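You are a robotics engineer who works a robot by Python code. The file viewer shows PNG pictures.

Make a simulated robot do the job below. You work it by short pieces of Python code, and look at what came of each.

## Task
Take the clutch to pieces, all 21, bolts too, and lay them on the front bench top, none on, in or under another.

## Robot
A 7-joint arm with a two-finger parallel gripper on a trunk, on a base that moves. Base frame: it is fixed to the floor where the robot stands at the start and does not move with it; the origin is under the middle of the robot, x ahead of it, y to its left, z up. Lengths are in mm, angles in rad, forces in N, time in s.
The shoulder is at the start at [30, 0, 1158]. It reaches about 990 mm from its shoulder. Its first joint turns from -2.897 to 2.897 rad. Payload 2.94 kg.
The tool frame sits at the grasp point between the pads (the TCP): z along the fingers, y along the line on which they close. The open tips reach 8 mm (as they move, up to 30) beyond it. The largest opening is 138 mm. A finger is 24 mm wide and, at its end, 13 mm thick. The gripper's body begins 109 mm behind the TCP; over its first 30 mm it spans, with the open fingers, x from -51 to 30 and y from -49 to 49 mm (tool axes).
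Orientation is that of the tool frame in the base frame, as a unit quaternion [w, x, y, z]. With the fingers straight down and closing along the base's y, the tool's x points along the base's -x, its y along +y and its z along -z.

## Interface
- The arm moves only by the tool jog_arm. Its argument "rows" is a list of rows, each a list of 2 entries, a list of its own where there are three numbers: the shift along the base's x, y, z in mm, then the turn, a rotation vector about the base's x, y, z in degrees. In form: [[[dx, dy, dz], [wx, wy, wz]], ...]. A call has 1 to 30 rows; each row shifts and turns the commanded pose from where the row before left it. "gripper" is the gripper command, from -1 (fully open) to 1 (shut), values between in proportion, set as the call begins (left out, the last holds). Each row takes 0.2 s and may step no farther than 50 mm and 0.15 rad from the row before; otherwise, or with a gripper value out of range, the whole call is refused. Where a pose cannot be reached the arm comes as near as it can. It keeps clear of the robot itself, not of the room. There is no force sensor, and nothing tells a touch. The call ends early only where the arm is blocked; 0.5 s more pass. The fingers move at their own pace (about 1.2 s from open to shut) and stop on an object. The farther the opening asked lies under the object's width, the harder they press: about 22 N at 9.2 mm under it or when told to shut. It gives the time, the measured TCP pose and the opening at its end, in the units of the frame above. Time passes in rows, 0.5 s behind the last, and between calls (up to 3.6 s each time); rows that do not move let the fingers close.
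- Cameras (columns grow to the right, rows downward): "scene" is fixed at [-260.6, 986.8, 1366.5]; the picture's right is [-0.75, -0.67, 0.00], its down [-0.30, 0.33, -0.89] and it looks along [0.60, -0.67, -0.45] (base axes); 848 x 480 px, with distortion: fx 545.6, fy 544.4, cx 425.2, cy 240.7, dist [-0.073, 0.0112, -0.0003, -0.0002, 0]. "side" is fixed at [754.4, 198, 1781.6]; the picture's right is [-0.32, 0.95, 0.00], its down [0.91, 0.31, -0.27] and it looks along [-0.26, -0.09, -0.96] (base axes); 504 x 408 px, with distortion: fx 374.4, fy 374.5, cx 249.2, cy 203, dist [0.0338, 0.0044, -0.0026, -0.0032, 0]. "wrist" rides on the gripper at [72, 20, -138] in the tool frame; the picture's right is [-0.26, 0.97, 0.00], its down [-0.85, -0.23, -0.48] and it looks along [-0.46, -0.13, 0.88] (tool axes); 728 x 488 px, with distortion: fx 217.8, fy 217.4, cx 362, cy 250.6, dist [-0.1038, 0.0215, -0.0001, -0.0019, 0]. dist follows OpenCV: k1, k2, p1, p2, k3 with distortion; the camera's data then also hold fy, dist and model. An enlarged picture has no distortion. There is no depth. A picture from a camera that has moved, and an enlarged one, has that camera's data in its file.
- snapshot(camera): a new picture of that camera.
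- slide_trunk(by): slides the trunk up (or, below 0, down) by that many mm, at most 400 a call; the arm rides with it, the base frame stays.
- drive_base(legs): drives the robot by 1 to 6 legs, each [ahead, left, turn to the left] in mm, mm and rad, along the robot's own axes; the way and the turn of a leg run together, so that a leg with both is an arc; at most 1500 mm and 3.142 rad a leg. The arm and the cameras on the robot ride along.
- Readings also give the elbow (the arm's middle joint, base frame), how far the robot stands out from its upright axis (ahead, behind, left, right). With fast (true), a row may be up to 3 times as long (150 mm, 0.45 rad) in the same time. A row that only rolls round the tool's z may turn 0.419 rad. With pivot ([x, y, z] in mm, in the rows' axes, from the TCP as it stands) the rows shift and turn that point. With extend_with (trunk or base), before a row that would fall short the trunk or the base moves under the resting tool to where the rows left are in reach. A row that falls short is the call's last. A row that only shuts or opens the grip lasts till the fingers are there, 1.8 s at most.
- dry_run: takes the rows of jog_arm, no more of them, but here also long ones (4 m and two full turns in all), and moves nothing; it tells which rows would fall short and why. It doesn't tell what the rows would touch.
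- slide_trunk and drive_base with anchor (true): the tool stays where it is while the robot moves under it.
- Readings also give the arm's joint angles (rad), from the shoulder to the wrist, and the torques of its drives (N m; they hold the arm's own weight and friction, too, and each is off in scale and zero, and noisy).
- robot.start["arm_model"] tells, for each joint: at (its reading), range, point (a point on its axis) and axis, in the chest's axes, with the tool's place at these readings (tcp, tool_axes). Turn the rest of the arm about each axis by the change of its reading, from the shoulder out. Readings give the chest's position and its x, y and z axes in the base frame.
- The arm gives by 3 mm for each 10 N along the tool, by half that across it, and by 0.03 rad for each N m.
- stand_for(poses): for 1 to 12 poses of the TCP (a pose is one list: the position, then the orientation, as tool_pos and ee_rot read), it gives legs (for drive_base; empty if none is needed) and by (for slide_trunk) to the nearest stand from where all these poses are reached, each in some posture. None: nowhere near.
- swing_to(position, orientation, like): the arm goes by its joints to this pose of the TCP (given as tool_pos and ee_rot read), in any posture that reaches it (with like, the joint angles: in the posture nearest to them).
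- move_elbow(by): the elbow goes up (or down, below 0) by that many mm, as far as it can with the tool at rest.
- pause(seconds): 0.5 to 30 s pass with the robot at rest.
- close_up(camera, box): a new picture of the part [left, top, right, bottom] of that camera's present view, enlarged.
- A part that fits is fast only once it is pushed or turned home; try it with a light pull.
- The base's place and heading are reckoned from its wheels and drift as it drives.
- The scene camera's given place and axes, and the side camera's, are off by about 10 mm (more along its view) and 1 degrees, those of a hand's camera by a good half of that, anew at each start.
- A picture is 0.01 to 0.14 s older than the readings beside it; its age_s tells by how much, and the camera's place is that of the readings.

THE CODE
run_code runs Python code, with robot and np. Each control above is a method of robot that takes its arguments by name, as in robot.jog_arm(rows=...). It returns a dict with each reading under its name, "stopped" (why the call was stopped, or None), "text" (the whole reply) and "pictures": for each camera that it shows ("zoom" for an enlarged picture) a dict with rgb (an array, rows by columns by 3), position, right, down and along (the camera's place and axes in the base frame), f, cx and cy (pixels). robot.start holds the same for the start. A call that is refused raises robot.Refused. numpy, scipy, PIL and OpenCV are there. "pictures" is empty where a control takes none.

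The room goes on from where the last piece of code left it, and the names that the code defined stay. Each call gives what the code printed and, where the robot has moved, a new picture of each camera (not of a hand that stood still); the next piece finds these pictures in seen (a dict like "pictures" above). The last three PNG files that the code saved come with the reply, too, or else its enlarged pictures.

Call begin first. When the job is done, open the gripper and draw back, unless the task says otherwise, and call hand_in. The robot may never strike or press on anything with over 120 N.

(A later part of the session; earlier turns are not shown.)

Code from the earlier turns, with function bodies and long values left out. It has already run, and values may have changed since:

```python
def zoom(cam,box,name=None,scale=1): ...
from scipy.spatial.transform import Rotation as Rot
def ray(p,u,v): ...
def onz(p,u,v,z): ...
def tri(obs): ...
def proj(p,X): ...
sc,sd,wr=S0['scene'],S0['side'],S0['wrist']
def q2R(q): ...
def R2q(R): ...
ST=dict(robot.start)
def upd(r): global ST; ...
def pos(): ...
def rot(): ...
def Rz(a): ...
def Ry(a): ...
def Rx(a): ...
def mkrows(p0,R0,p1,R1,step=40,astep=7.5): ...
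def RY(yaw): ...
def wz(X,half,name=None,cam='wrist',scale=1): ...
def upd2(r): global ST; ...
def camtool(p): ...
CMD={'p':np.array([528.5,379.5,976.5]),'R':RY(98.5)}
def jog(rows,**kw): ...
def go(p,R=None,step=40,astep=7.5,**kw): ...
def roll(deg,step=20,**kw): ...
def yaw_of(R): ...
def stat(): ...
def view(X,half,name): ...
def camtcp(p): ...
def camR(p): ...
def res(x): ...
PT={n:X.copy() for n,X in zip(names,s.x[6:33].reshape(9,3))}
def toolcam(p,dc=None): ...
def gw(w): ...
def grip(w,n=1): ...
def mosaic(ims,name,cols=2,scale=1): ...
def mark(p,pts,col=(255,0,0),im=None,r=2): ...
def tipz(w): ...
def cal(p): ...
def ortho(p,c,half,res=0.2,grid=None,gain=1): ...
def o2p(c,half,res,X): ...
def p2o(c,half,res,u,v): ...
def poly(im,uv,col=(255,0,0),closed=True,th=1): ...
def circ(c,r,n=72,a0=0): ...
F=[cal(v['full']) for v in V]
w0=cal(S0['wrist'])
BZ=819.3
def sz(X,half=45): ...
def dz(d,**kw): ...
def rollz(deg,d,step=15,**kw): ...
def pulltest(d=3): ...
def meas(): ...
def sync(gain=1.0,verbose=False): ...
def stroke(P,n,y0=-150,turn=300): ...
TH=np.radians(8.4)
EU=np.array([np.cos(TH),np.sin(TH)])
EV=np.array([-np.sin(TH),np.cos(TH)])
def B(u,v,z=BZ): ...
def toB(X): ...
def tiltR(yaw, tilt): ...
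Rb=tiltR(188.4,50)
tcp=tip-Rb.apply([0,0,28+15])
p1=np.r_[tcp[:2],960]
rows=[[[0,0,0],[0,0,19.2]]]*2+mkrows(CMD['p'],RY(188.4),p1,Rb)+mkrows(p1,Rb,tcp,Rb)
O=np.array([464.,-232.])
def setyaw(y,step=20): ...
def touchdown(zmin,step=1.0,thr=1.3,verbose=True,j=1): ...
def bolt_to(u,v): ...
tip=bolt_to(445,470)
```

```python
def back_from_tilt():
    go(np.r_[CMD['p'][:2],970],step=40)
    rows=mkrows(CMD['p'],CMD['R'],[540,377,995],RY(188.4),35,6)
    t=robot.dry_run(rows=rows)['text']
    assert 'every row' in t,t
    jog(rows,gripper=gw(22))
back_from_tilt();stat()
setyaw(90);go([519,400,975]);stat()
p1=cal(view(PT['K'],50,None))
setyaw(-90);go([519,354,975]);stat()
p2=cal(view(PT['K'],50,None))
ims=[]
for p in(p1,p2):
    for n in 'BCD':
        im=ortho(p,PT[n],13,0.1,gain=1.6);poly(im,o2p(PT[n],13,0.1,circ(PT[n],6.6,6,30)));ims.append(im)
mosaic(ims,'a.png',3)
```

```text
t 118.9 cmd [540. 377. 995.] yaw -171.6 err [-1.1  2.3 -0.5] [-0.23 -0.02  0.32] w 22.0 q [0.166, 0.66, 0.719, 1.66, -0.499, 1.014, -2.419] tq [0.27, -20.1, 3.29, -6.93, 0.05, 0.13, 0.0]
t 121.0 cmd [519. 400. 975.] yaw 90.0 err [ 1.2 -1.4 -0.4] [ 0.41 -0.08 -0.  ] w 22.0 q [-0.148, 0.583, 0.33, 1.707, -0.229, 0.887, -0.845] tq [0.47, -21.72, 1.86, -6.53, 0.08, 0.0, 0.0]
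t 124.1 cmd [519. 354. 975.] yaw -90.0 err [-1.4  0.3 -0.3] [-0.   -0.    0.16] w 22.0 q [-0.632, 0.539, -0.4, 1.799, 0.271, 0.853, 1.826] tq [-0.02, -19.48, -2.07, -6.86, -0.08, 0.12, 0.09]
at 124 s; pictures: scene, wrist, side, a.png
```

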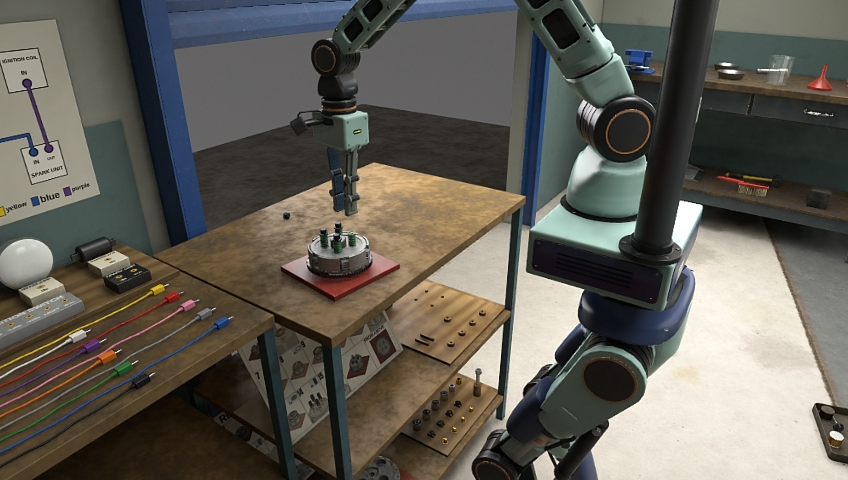

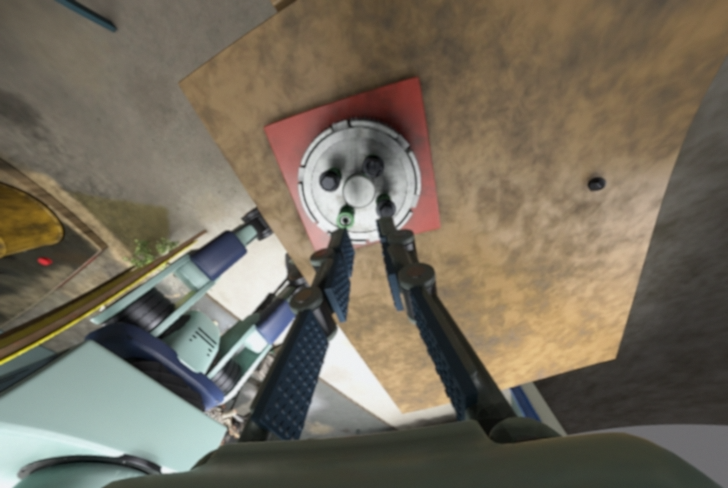

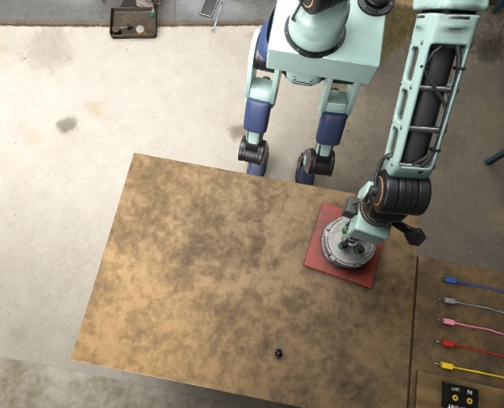

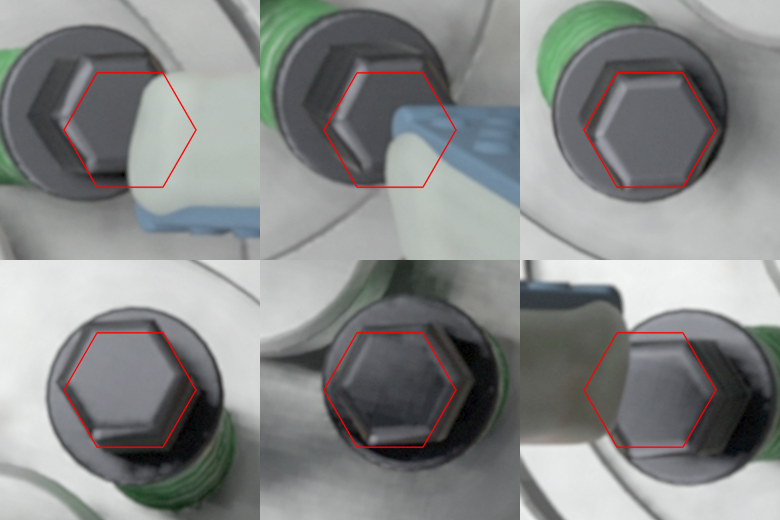

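```python
def stroke(P,n,test=True,y0=-150,turn=300,z0=938.8):
    if ST['width']<18:
        if CMD.get('pulled'): dz(-2)
        grip(22)
    CMD['pulled']=False
    zt=z0+0.83*n
    setyaw(y0,22)
    e=sync(0.8);go([P[0],P[1],zt],step=6)
    grip(0);w=ST['width']
    assert 11<w<13.2,('width',w)
    rollz(turn,1.0*turn/300,step=18);CMD['yaw']=y0+turn
    if not test:
        print('n',n+1,'w',w,ST['width'],'sync',e,'tq',ST['joint torques']);return False
    za=meas()[2];t0=ST['joint torques'][1];dz(3.5);zb=meas()[2];t1=ST['joint torques'][1];CMD['pulled']=True
    print('n',n+1,'w',w,ST['width'],'z %.1f %.1f'%(za,zb),'tq',t0,t1)
    return zb-za>2.0 and t0-t1<2.8
def unbolt(P,nmax=8):
    go([P[0],P[1],CMD['p'][2]]);setyaw(-150);go([P[0],P[1],953],step=15)
    for n in range(nmax):
        if stroke(P,n,test=n>=6):return True
    return False
PB=[498.6,395.5];PC=[537.2,396.3];PD=[538.2,357.4]
free=unbolt(PB);print(free)
a=zoom('scene',[310,205,365,255],'a.png')
```

```text
n 1 w 12.2 12.0 sync [-1.54  0.01  0.57] tq [-0.55, -21.52, 4.12, -6.89, 0.1, 0.0, 0.05]
n 2 w 11.9 11.9 sync [ 0.35 -0.44  0.59] tq [-0.49, -21.84, 3.51, -6.95, 0.06, -0.32, 0.12]
n 3 w 12.0 12.0 sync [-0.18  0.23  1.01] tq [0.35, -22.79, 3.94, -6.35, 0.18, 0.28, 0.01]
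n 4 w 11.9 11.9 sync [-1.27 -0.66 -0.41] tq [-0.03, -21.79, 3.46, -7.01, -0.07, -0.07, 0.07]
n 5 w 11.7 11.7 sync [0.12 1.1  1.26] tq [0.86, -21.24, 2.96, -6.85, -0.17, 0.13, 0.06]
n 6 w 12.1 12.1 sync [-0.03  0.51  1.23] tq [0.84, -20.06, 2.28, -5.42, -0.08, 0.59, 0.06]
n 7 w 12.2 12.2 z 945.5 949.7 tq -20.26 -19.93
True
at 187 s; pictures: scene, wrist, side, a.png
```

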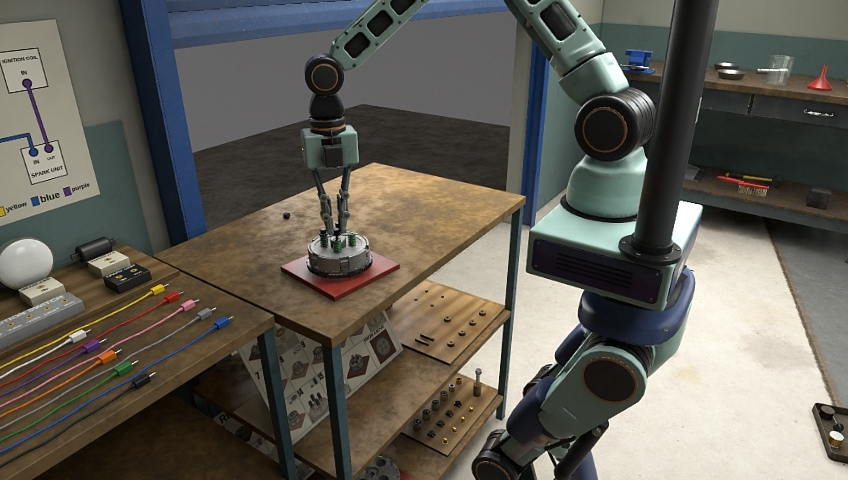

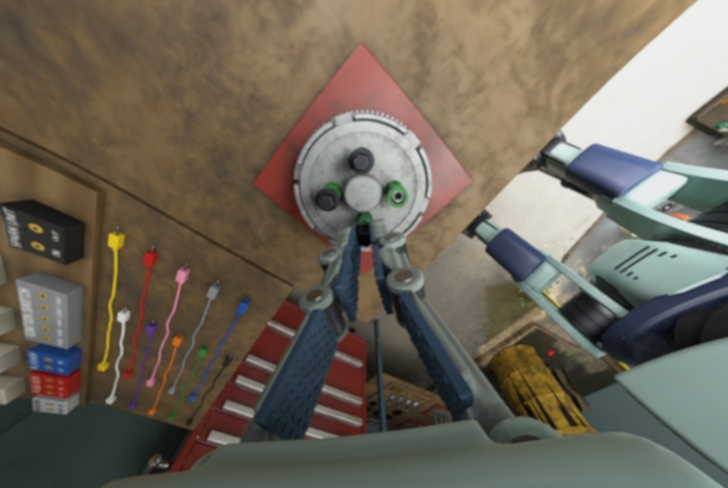

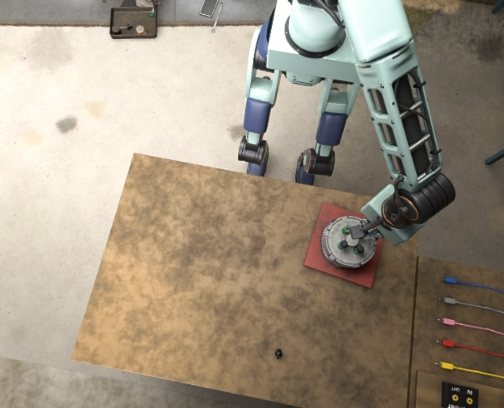

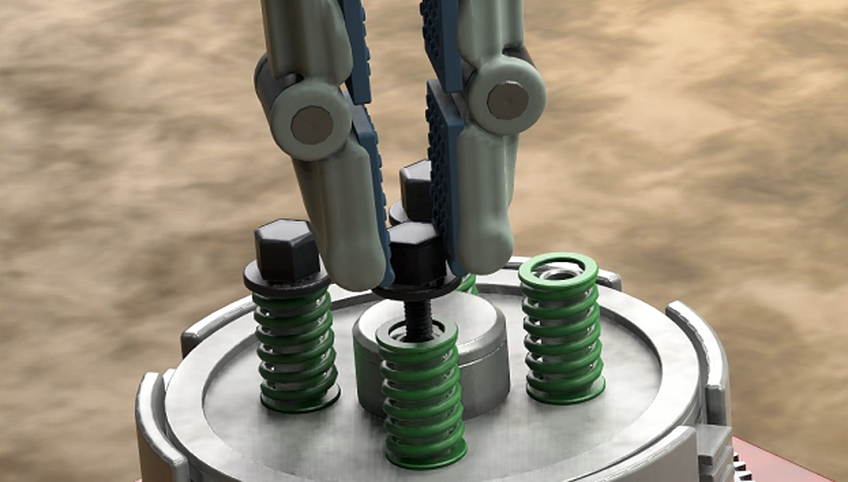

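```python
def lay_bolt(u,v):
    dz(10,step=4);go(np.r_[CMD['p'][:2],990],step=12)
    assert ST['width']>10
    tip=bolt_to(u,v);stat()
    dz(0.5);grip(30);dz(40,step=15)
    p=wz(tip,70,'a.png',cam='scene')
    back_from_tilt();CMD['pulled']=False
lay_bolt(445,410)
setyaw(-90);go([519,335,985]);sync();stat()
p2=cal(view(PT['K'],50,None))
ims=[]
for n in 'CD':
    im=ortho(p2,PT[n],13,0.1,gain=1.6);poly(im,o2p(PT[n],13,0.1,circ(PT[n],6.6,6,30)));ims.append(im)
mosaic(ims,'b.png',3)
```

```text
sync [ 1.18 -0.09  1.4 ]
  z 852.2 meas 853.0 tq -26.60
  z 851.2 meas 851.6 tq -25.73
  z 850.2 meas 850.2 tq -25.73
  z 849.2 meas 850.1 tq -24.75
  z 848.2 meas 850.3 tq -22.91
True
t 197.6 cmd [811.75 233.8  848.24] yaw -171.6 err [-0.05 -0.2   2.06] [-0.24  0.04 -0.28] w 12.2 q [0.44, 1.152, 0.604, 1.6, -2.613, 0.482, -1.0] tq [0.82, -22.91, 4.11, -4.46, -0.25, 0.66, 0.08]
t 207.4 cmd [516.55 334.76 984.91] yaw -90.0 err [ 0.35 -0.26  0.39] [-0.    0.    0.32] w 22.2 q [-0.508, 0.487, -0.281, 1.824, 0.173, 0.853, 1.864] tq [-0.1, -19.01, -1.48, -6.86, -0.09, 0.13, 0.1]
at 207 s; pictures: scene, wrist, side, a.png, b.png
```

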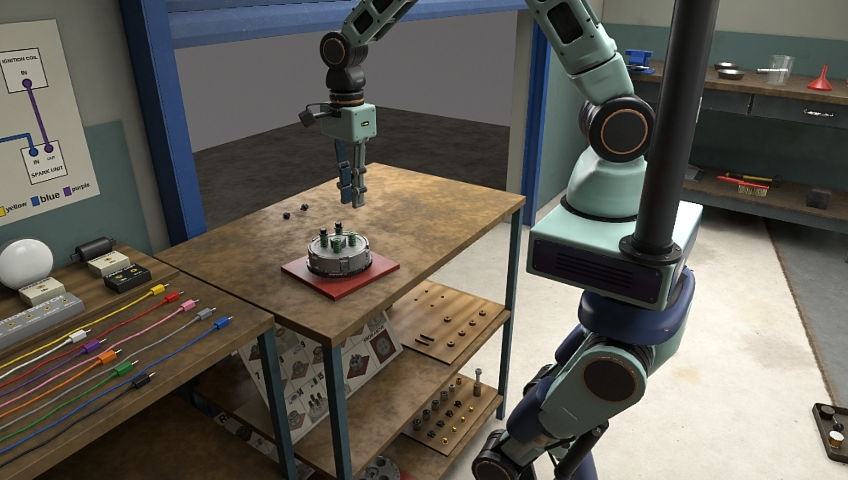

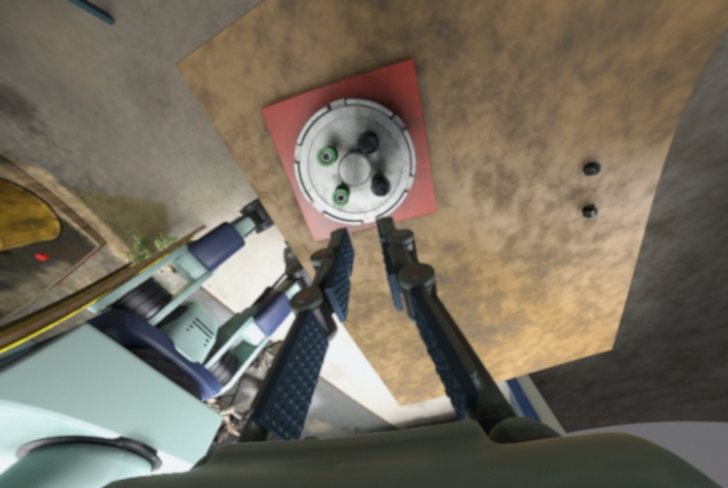

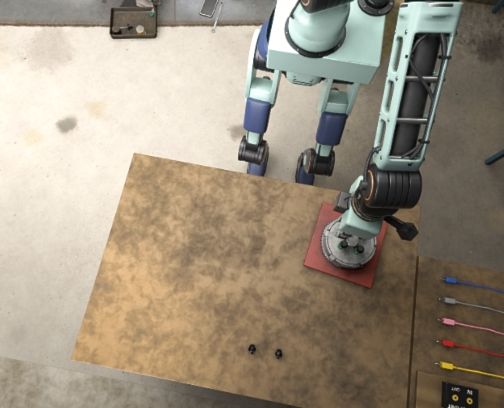

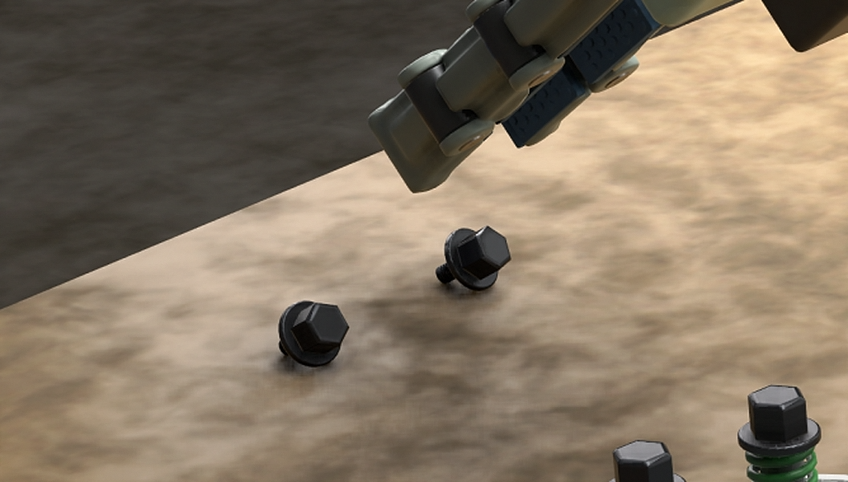

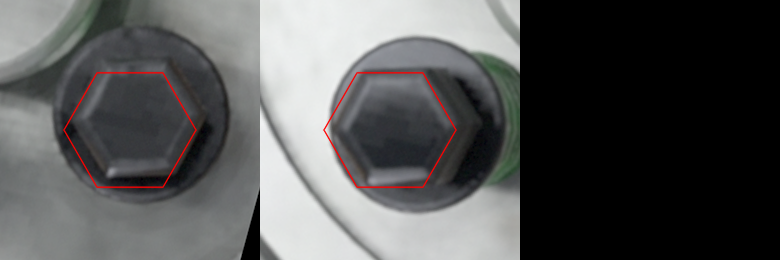

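```python
PC=[537.2,396.6]
free=unbolt(PC);print(free)
a=zoom('scene',[300,205,355,255],'a.png')
```

```text
n 1 w 12.0 12.0 sync [ 1.23 -0.09 -0.12] tq [0.52, -23.44, 4.43, -7.45, -0.14, -0.01, 0.09]
n 2 w 12.1 12.1 sync [ 0.62 -0.11  2.2 ] tq [0.4, -22.3, 3.53, -5.82, -0.13, 0.07, 0.12]
n 3 w 11.9 11.9 sync [-0.5  -0.03  0.43] tq [0.54, -22.09, 3.67, -5.02, 0.04, 0.61, 0.12]
n 4 w 12.1 12.1 sync [-0.78 -0.4   0.41] tq [0.67, -25.37, 5.25, -7.52, -0.06, -0.21, 0.08]
n 5 w 12.0 12.0 sync [-0.13  0.07  1.1 ] tq [0.16, -23.28, 4.66, -7.06, 0.0, -0.34, 0.11]
n 6 w 12.2 12.2 sync [0.76 0.2  0.98] tq [0.13, -23.21, 4.6, -7.42, -0.04, 0.08, 0.09]
n 7 w 12.0 12.0 z 945.2 948.3 tq -22.18 -21.53
True
at 271 s; pictures: scene, wrist, side, a.png
```

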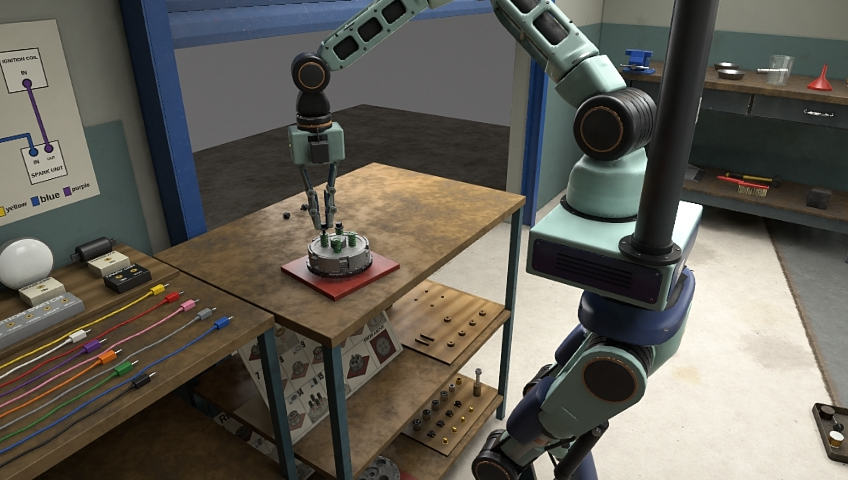

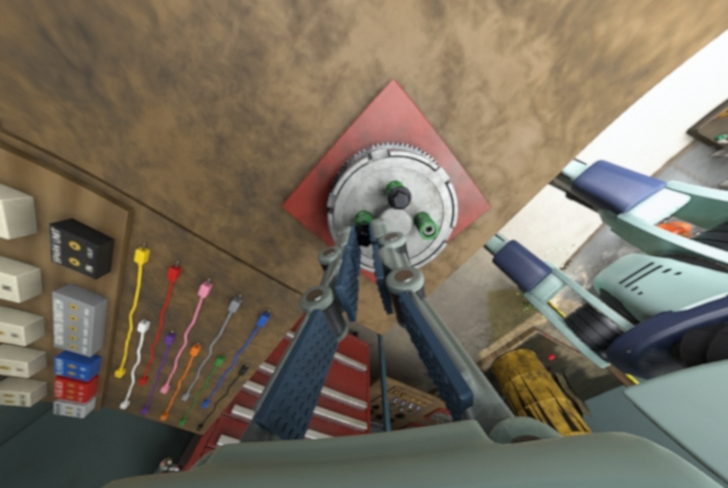

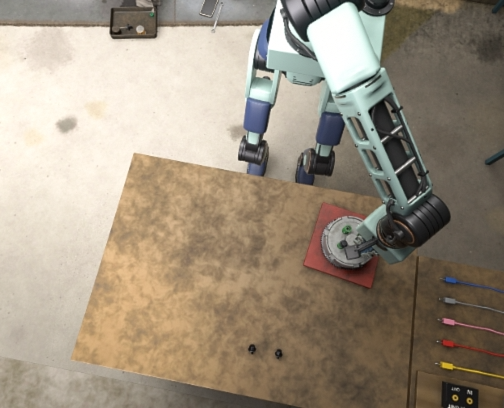

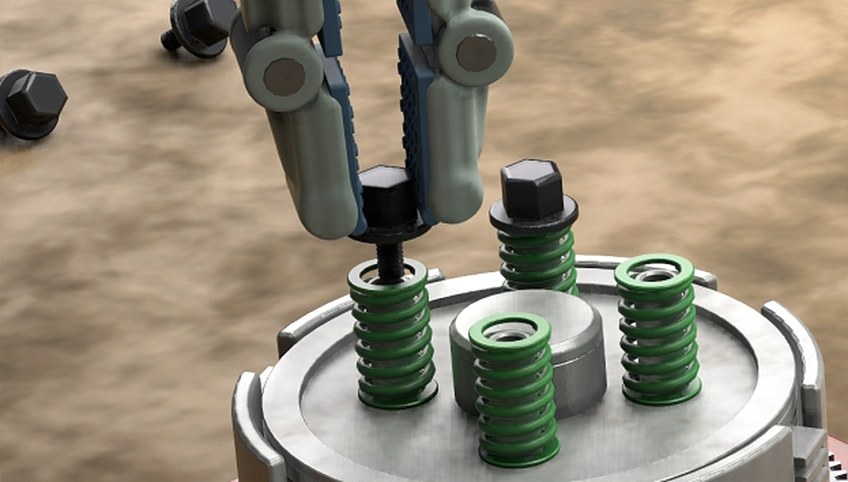

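```python
lay_bolt(445,350)
setyaw(-90);go([535,315,985]);sync();stat()
p2=cal(view(PT['K'],50,None))
im=ortho(p2,PT['D'],13,0.1,gain=1.6);poly(im,o2p(PT['D'],13,0.1,circ(PT['D'],6.6,6,30)));mosaic([im],'b.png',1)
```

```text
sync [ 2.6  -0.71  0.9 ]
  z 852.2 meas 854.1 tq -25.01
  z 851.2 meas 852.7 tq -25.10
  z 850.2 meas 851.6 tq -25.12
  z 849.2 meas 848.6 tq -25.09
  z 848.2 meas 848.5 tq -24.01
  z 847.2 meas 848.4 tq -23.60
True
t 281.5 cmd [820.51 174.44 847.24] yaw -171.6 err [-0.41 -0.24  1.16] [-0.44 -0.08 -0.13] w 12.0 q [0.661, 1.241, 0.777, 1.588, -2.594, 0.469, -1.265] tq [0.4, -23.6, 5.89, -3.79, -0.45, 0.46, 0.06]
t 291.0 cmd [531.84 314.73 986.67] yaw -90.0 err [0.66 0.47 0.13] [ 0.08 -0.24  0.32] w 22.4 q [-0.375, 0.487, -0.173, 1.801, 0.106, 0.859, 1.871] tq [-0.08, -19.32, -1.07, -7.16, -0.08, 0.09, 0.09]
at 291 s; pictures: scene, wrist, side, a.png, b.png
```

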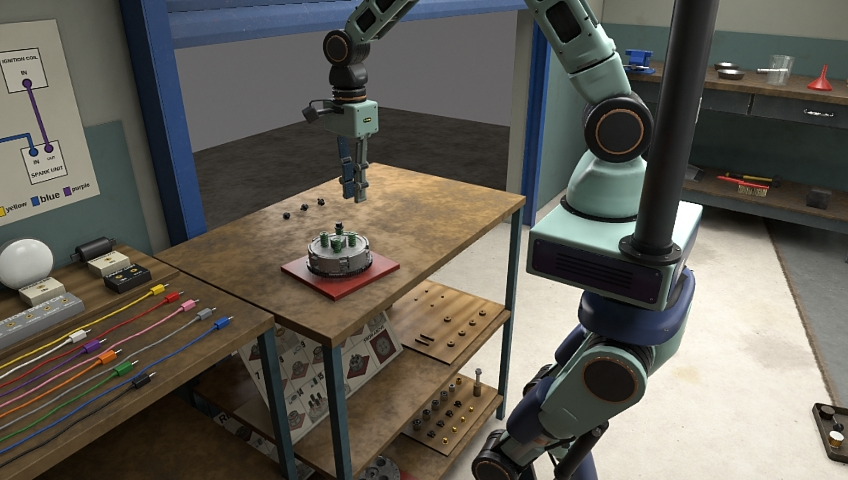

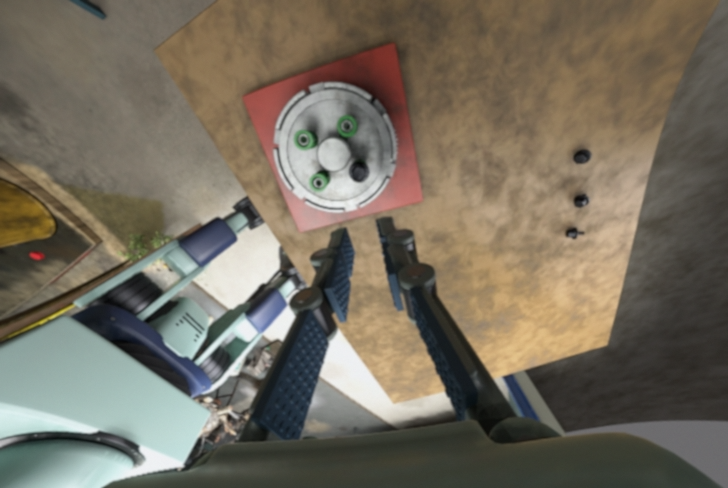

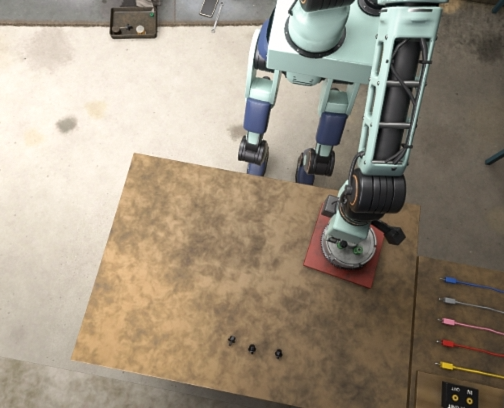

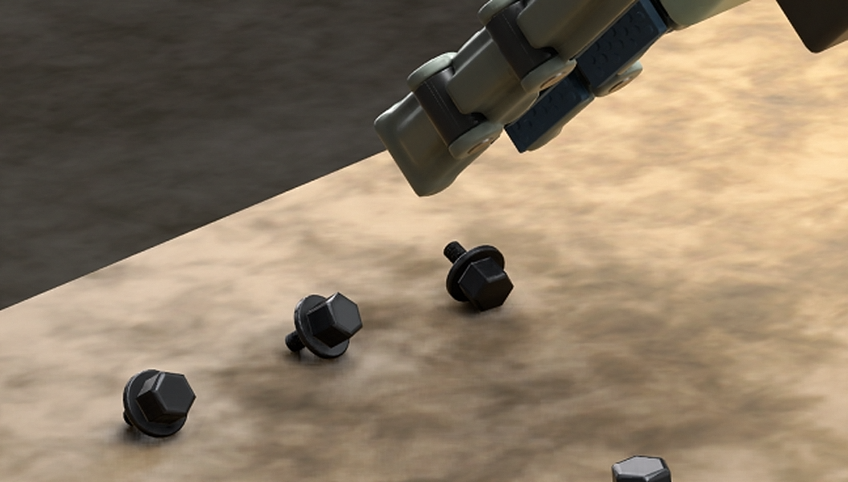

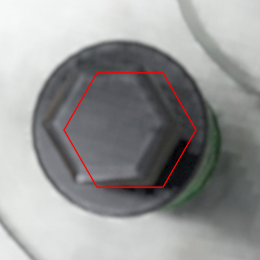

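```python
PD=[537.7,356.5]
free=unbolt(PD);print(free)
a=zoom('scene',[310,200,365,250],'a.png')
```

```text
n 1 w 11.9 11.9 sync [ 0.84 -0.18 -2.2 ] tq [1.78, -22.78, 3.99, -7.53, -0.6, 0.47, -0.01]
n 2 w 12.1 12.1 sync [0.05 1.17 1.22] tq [1.72, -21.97, 4.19, -6.81, -0.54, 0.44, 0.01]
n 3 w 12.1 12.1 sync [-0.17 -0.72  0.74] tq [0.78, -21.73, 4.94, -6.59, -0.04, 0.27, 0.05]
n 4 w 11.9 11.9 sync [0.1  1.24 0.95] tq [1.45, -21.99, 4.05, -7.3, -0.43, 0.4, 0.02]
n 5 w 12.1 12.1 sync [-0.21 -0.55  1.05] tq [2.02, -22.47, 3.65, -7.23, -0.73, 0.26, 0.04]
n 6 w 11.9 11.9 sync [ 1.69 -0.31  1.27] tq [1.63, -21.3, 4.15, -6.45, -0.39, 0.84, 0.03]
n 7 w 11.9 11.9 z 945.3 949.1 tq -20.42 -20.54
True
at 354 s; pictures: scene, wrist, side, a.png
```

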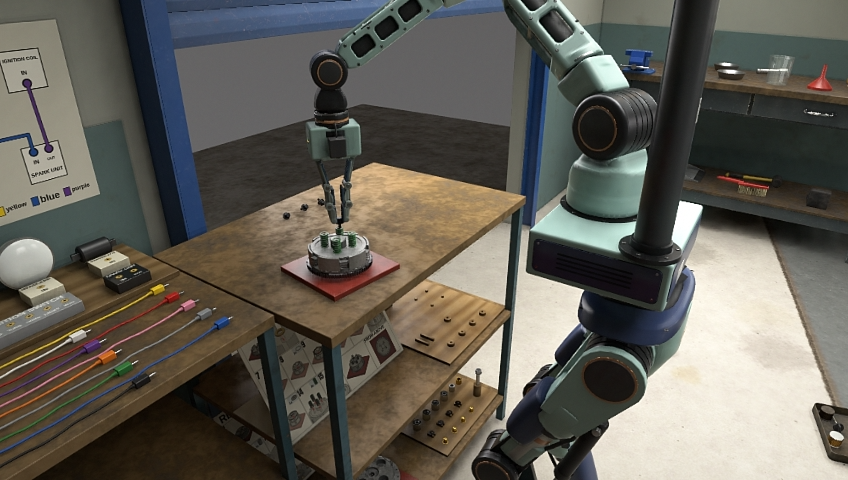

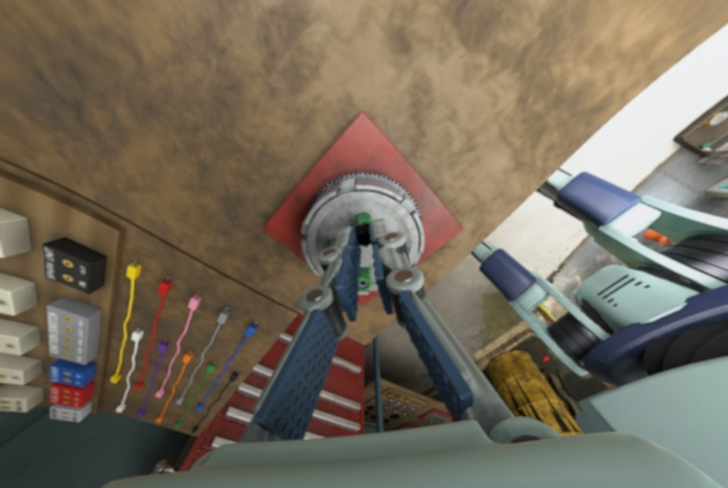

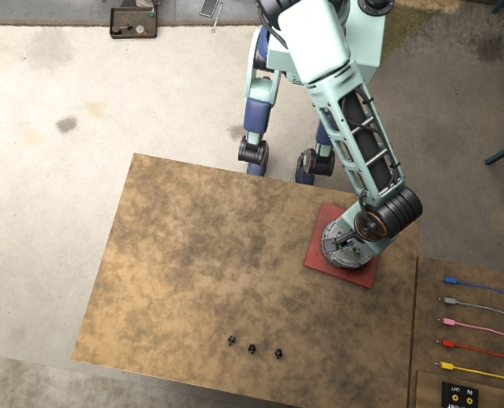

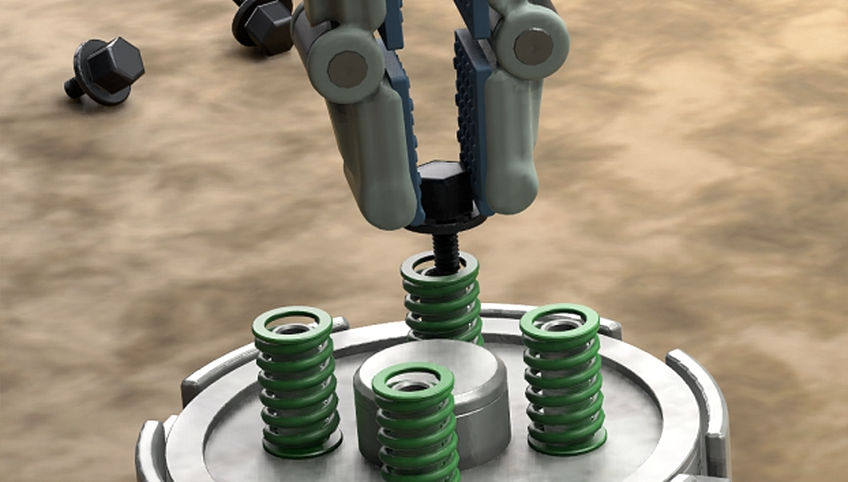

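```python
lay_bolt(445,290)
setyaw(90);go([519,435,985]);sync();stat()
p1=cal(view(PT['K'],50,'b.png'))
setyaw(-90);go([519,318,985]);sync();stat()
p2=cal(view(PT['K'],50,'c.png'))
```

```text
sync [ 0.76 -1.67 -0.47]
  z 852.2 meas 853.2 tq -25.08
  z 851.2 meas 851.8 tq -25.08
  z 850.2 meas 849.8 tq -25.05
  z 849.2 meas 849.9 tq -25.94
  z 848.2 meas 849.3 tq -24.48
  z 847.2 meas 849.3 tq -23.74
True
t 364.1 cmd [829.28 115.08 847.24] yaw -171.6 err [-0.88  0.92  2.06] [-0.6   0.12  0.19] w 11.9 q [0.812, 1.314, 0.88, 1.539, -2.513, 0.414, -1.527] tq [0.58, -23.74, 6.74, -3.48, -0.39, 0.21, 0.08]
t 372.5 cmd [520.21 435.55 986.62] yaw 90.0 err [ 0.79 -0.05  0.28] [0.16 0.32 0.4 ] w 22.1 q [-0.026, 0.674, 0.611, 1.607, -0.435, 1.004, -0.654] tq [0.46, -22.25, 3.28, -6.76, 0.07, -0.04, -0.02]
t 375.7 cmd [515.18 316.93 986.09] yaw -90.0 err [ 1.12  0.97 -0.39] [-0.   -0.32  0.57] w 22.1 q [-0.356, 0.45, -0.124, 1.855, 0.068, 0.836, 1.913] tq [0.01, -18.94, -0.81, -7.13, -0.06, 0.13, 0.08]
at 376 s; pictures: scene, wrist, side, a.png, b.png, c.png
```

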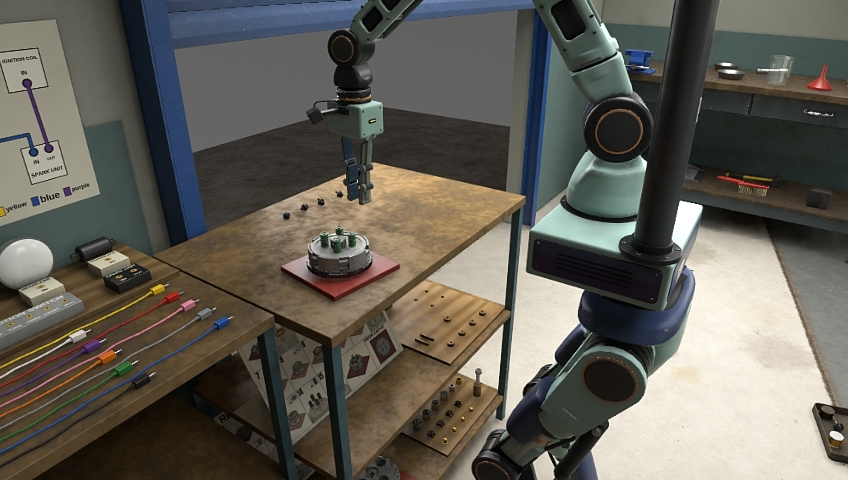

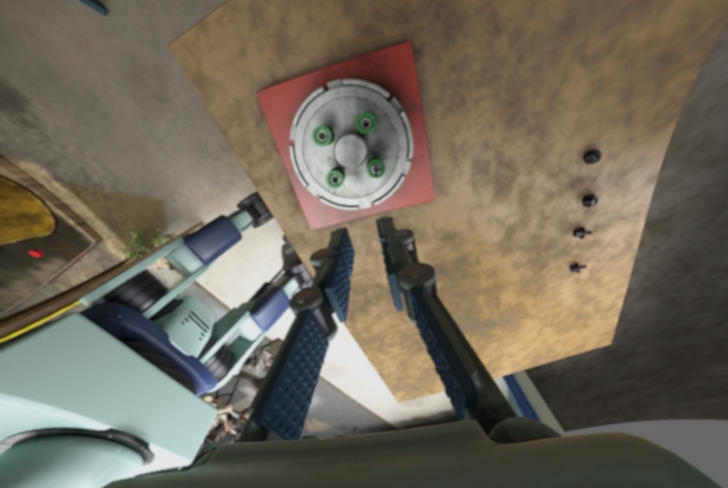

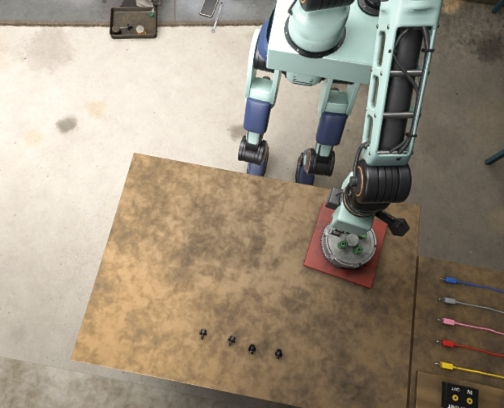

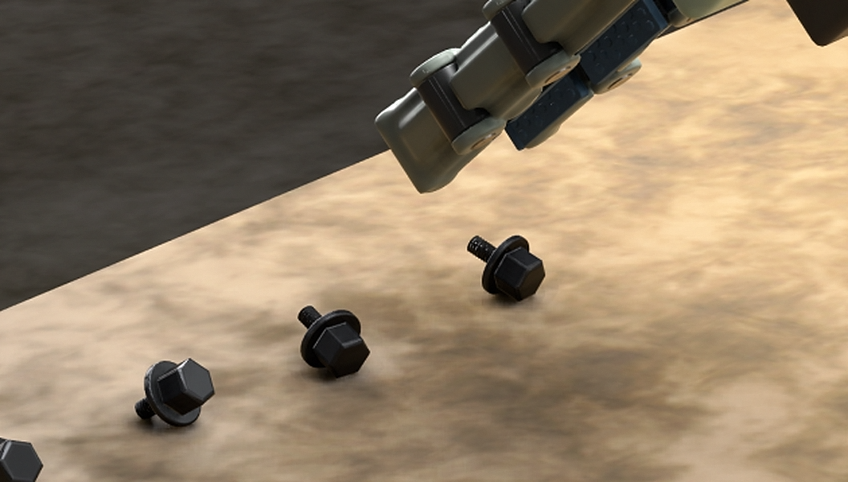

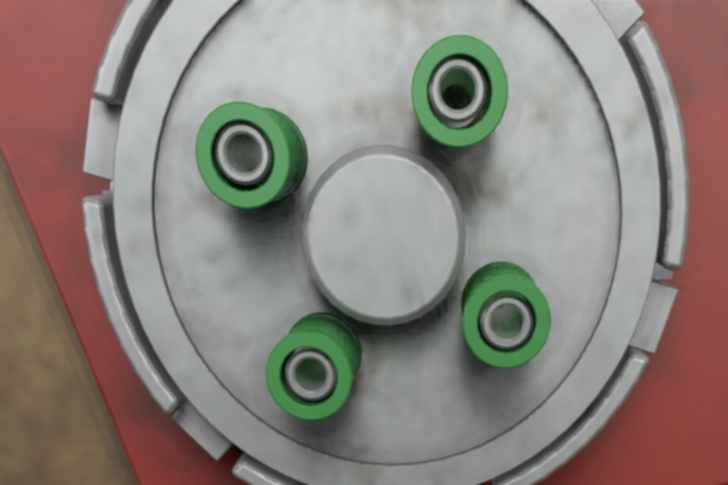

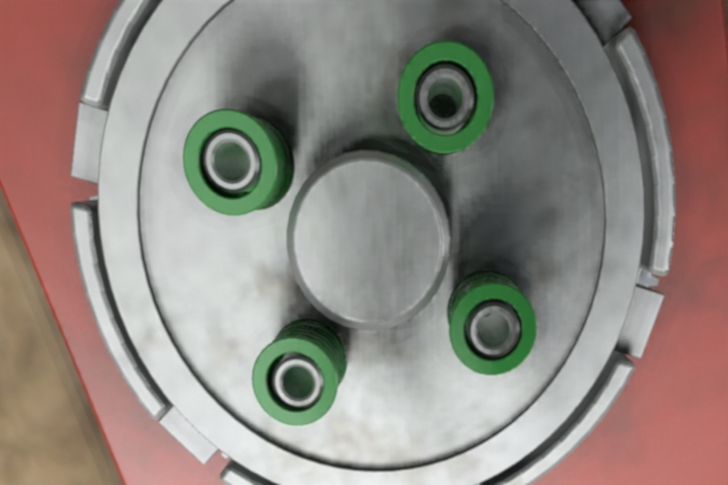

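```python
SP={}
for n,a,b in(('A',(459,91),(295,381)),('B',(506,322),(231,162)),('C',(309,376),(446,97)),('D',(238,155),(492,329))):
    X,r=tri([(p1,*a),(p2,*b)]);SP[n]=(onz(p1,*a,906)+onz(p2,*b,906))/2;print(n,X,r,SP[n],onz(p1,*a,906)-onz(p2,*b,906))
KC=np.mean(list(SP.values()),0);print(KC)
def pick_spring(n):
    X=SP[n];a=np.degrees(np.arctan2(X[1]-KC[1],X[0]-KC[0]))
    y=(a+90)%180-90
    go([X[0],X[1],975],gripper=gw(28));setyaw(y)
    go([X[0],X[1],945],step=20);sync();go([X[0],X[1],925.2],step=7)
    grip(9);stat()
    t0=ST['joint torques'][1];dz(6,step=3);print('tq',t0,ST['joint torques'][1])
    assert t0-ST['joint torques'][1]<3
    dz(50,step=10);stat()
pick_spring('A')
a=zoom('scene',[310,185,390,265],'a.png')
```

```text
A [499.07 359.09 923.28] [1.02, 1.02] [497.43 357.54 906.  ] [1.49 3.18 0.  ]
B [499.91 394.07 924.25] [1.07, 1.07] [498.25 395.85 906.  ] [1.57 3.35 0.  ]
C [535.49 393.87 923.63] [1.08, 1.08] [537.23 395.56 906.  ] [1.48 3.32 0.  ]
D [534.76 358.86 927.48] [0.7, 0.7] [536.84 356.86 906.  ] [2.53 2.94 0.  ]
[517.44 376.45 906.  ]
t 380.8 cmd [497.43 357.54 925.2 ] yaw 43.4 err [-0.73 -0.04 -0.3 ] [ 0.3  -0.13  0.56] w 16.7 q [-0.038, 0.595, 0.386, 1.887, -0.321, 0.717, -0.005] tq [0.09, -19.93, 1.72, -5.86, 0.01, 0.05, 0.06]
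tq -19.93 -19.15
t 382.9 cmd [497.43 357.54 981.2 ] yaw 43.4 err [ 0.77 -1.44  0.5 ] [ 0.3  -0.13  0.56] w 16.7 q [-0.003, 0.492, 0.426, 1.859, -0.26, 0.843, -0.054] tq [0.48, -18.78, 1.63, -6.83, 0.04, 0.09, 0.0]
at 383 s; pictures: scene, wrist, side, a.png
```

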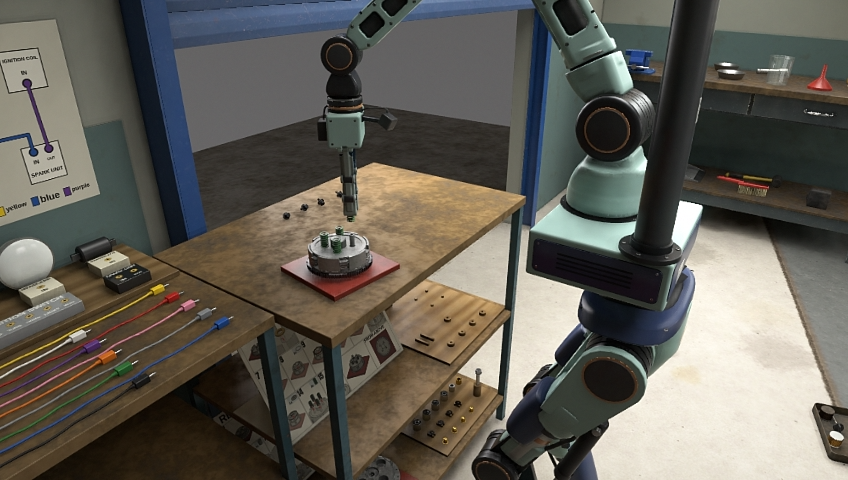

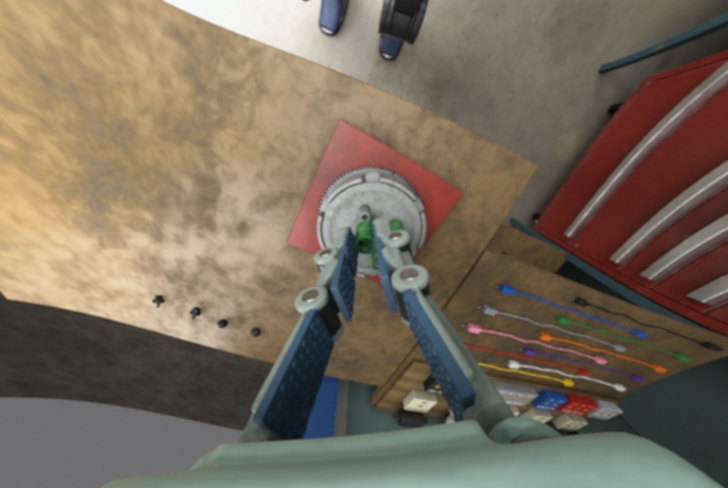

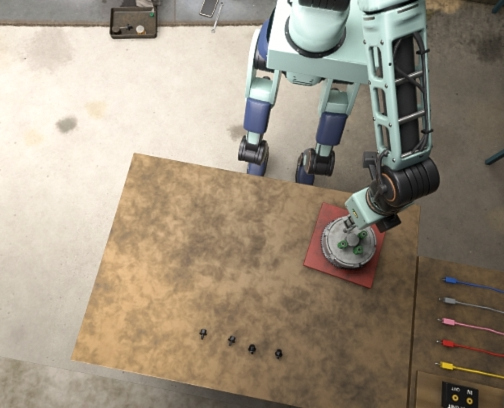

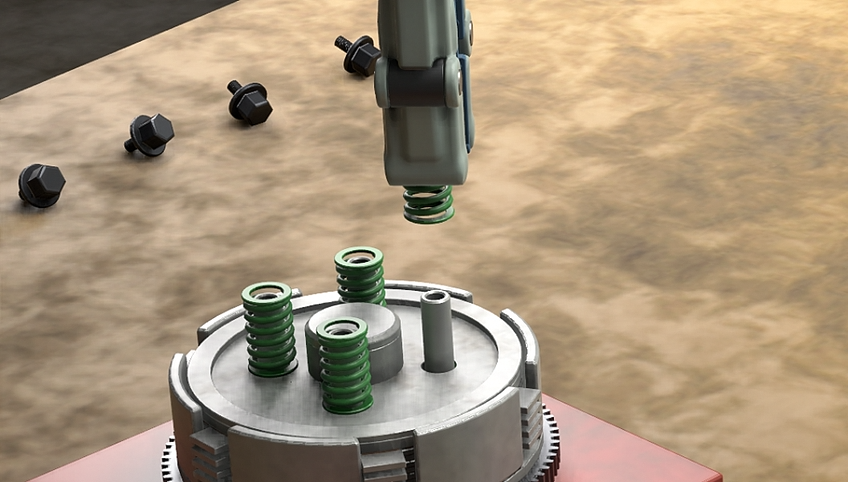

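```python
def place_spring(u,v,zc=865.8):
    X=B(u,v);setyaw(8.4)
    go([X[0],X[1],985]);go([X[0],X[1],zc+18],step=25);sync();go([X[0],X[1],zc+3.5],step=7)
    print(touchdown(zc-4));dz(0.7);grip(30);dz(40,step=12);go([X[0],X[1],985]);return X
X=place_spring(255,728)
p=wz(X,70,'a.png',cam='scene');stat()
```

```text
z 868.3 meas 869.2 tq -29.30
  z 867.3 meas 868.6 tq -29.36
  z 866.3 meas 868.6 tq -29.77
  z 865.3 meas 866.1 tq -29.29
  z 864.3 meas 866.9 tq -29.42
  z 863.3 meas 866.9 tq -27.38
True
t 393.4 cmd [609.92 525.44 985.  ] yaw 8.4 err [0.98 1.06 0.4 ] [ 0.36 -0.2   0.78] w 29.8 q [-0.377, 0.976, 0.257, 0.93, -0.222, 1.255, 0.586] tq [-0.1, -28.37, 1.25, -8.23, 0.01, 0.15, 0.04]
at 393 s; pictures: scene, wrist, side, a.png
```

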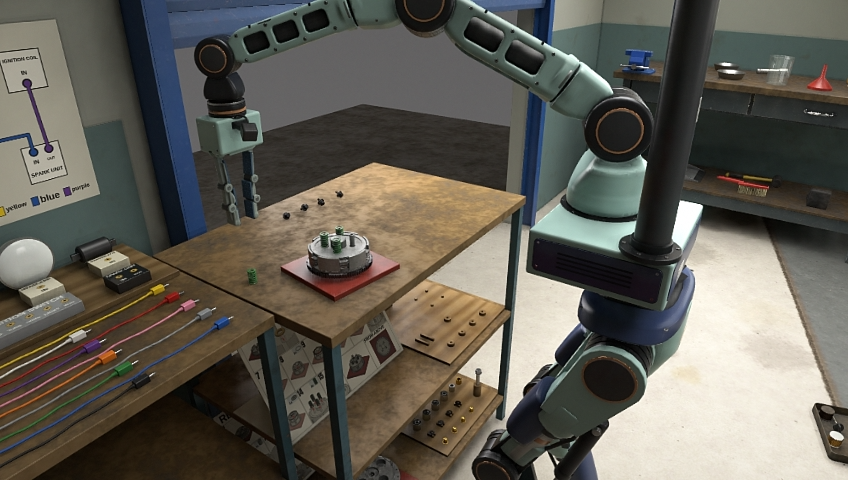

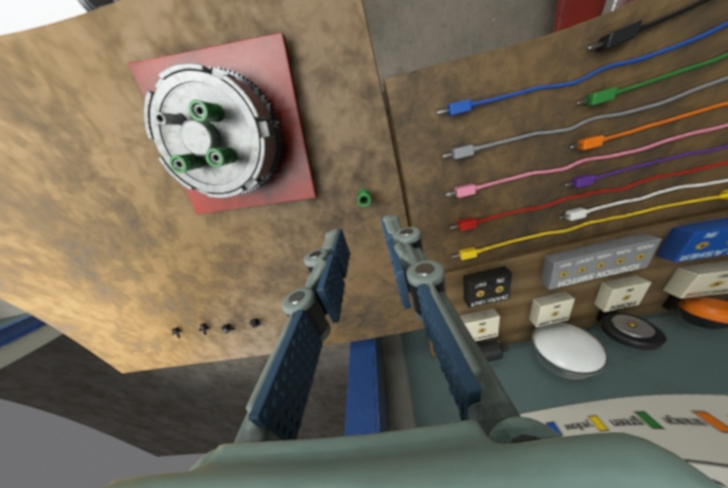

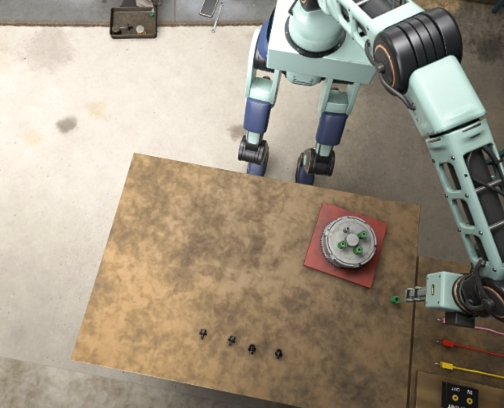

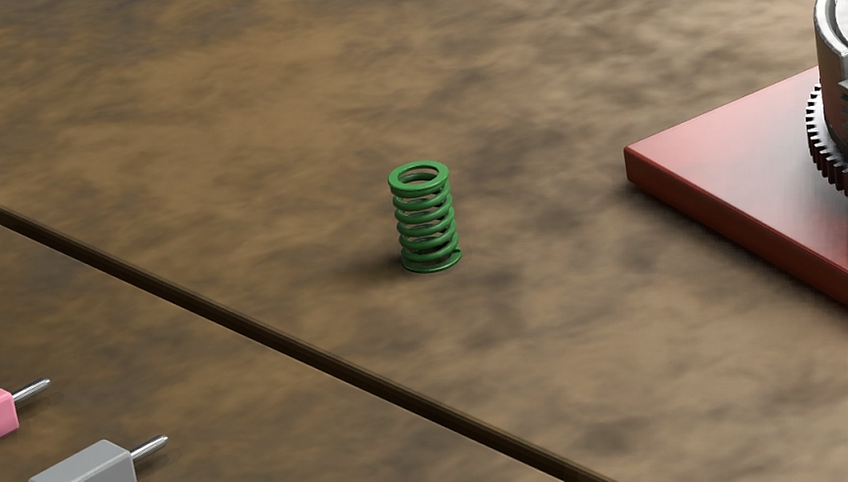

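```python
def square(gain=0.7,verbose=False):
    s=upd2(robot.snapshot(camera='wrist'))['pictures']['wrist'];c=cal(s)
    e=0.6*(c['Rt']*CMD['R'].inv()).as_rotvec(degrees=True)+0.4*(rot()*CMD['R'].inv()).as_rotvec(degrees=True)
    if verbose:print('square',e)
    if np.linalg.norm(e)>0.25: upd(robot.jog_arm(rows=[[[0,0,0],(-gain*e).tolist()]]))
ims=[]
for n,u in(('C',215),('B',175),('D',135)):
    go([SP[n][0],SP[n][1],985]);square(verbose=True)
    pick_spring(n);X=place_spring(u,730,866.3)
p=wz(B(190,730),100,'a.png',cam='scene');stat()
```

```text
square [ 0.33 -0.26  0.68]
t 399.5 cmd [537.23 395.56 925.2 ] yaw 44.0 err [-0.53  0.54 -0.6 ] [-0.3   0.13  0.17] w 16.8 q [-0.098, 0.709, 0.384, 1.672, -0.339, 0.829, 0.014] tq [0.2, -22.5, 2.09, -6.39, 0.0, 0.08, 0.05]
tq -22.5 -22.48
t 401.7 cmd [537.23 395.56 981.2 ] yaw 44.0 err [-0.33  1.74  1.3 ] [-0.15  0.06  0.17] w 16.8 q [-0.08, 0.621, 0.414, 1.641, -0.295, 0.944, -0.017] tq [0.4, -21.64, 2.01, -7.31, 0.03, 0.15, 0.01]
  z 868.8 meas 868.6 tq -27.73
  z 867.8 meas 867.4 tq -27.85
  z 866.8 meas 867.1 tq -27.02
  z 865.8 meas 867.1 tq -24.32
True
square [ 0.08 -0.06  0.18]
t 417.2 cmd [498.25 395.85 925.2 ] yaw -45.3 err [ 1.35  0.95 -1.6 ] [ 0.11 -0.04  0.29] w 16.5 q [-0.374, 0.607, 0.054, 1.801, -0.044, 0.733, 1.389] tq [0.22, -21.5, 0.21, -6.17, 0.01, -0.01, 0.05]
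tq -21.5 -22.1
t 419.5 cmd [498.25 395.85 981.2 ] yaw -45.3 err [2.35 1.95 0.1 ] [ 0.11 -0.04  0.29] w 16.5 q [-0.372, 0.511, 0.056, 1.766, -0.033, 0.862, 1.382] tq [0.11, -20.0, 0.13, -7.22, 0.02, 0.1, 0.04]
  z 868.8 meas 867.5 tq -26.26
  z 867.8 meas 866.7 tq -26.48
  z 866.8 meas 866.6 tq -25.12
  z 865.8 meas 866.5 tq -24.13
True
square [ 0.24 -0.12  0.02]
t 435.6 cmd [536.84 356.86 925.2 ] yaw -45.3 err [-0.44  2.74 -0.1 ] [-0.15 -0.06  0.36] w 16.7 q [-0.264, 0.634, 0.066, 1.747, -0.054, 0.761, 1.293] tq [0.19, -22.3, 0.29, -6.41, 0.0, 0.02, 0.04]
tq -22.3 -22.13
t 437.8 cmd [536.84 356.86 981.2 ] yaw -45.3 err [-0.04  2.54  0.1 ] [-0.27  0.24  0.25] w 16.7 q [-0.265, 0.545, 0.066, 1.71, -0.045, 0.895, 1.29] tq [-0.03, -20.82, 0.14, -7.3, -0.04, 0.16, 0.05]
  z 868.8 meas 869.1 tq -24.83
  z 867.8 meas 868.2 tq -24.78
  z 866.8 meas 868.3 tq -25.31
  z 865.8 meas 866.9 tq -24.96
  z 864.8 meas 866.9 tq -22.81
True
t 447.8 cmd [490.91 509.89 985.  ] yaw 8.4 err [-1.01  1.01  2.6 ] [-0.23 -0.02 -0.14] w 29.9 q [-0.408, 0.67, 0.284, 1.501, -0.213, 1.004, 0.759] tq [-0.12, -23.26, 1.34, -7.67, -0.02, 0.17, 0.0]
at 448 s; pictures: scene, wrist, side, a.png
```

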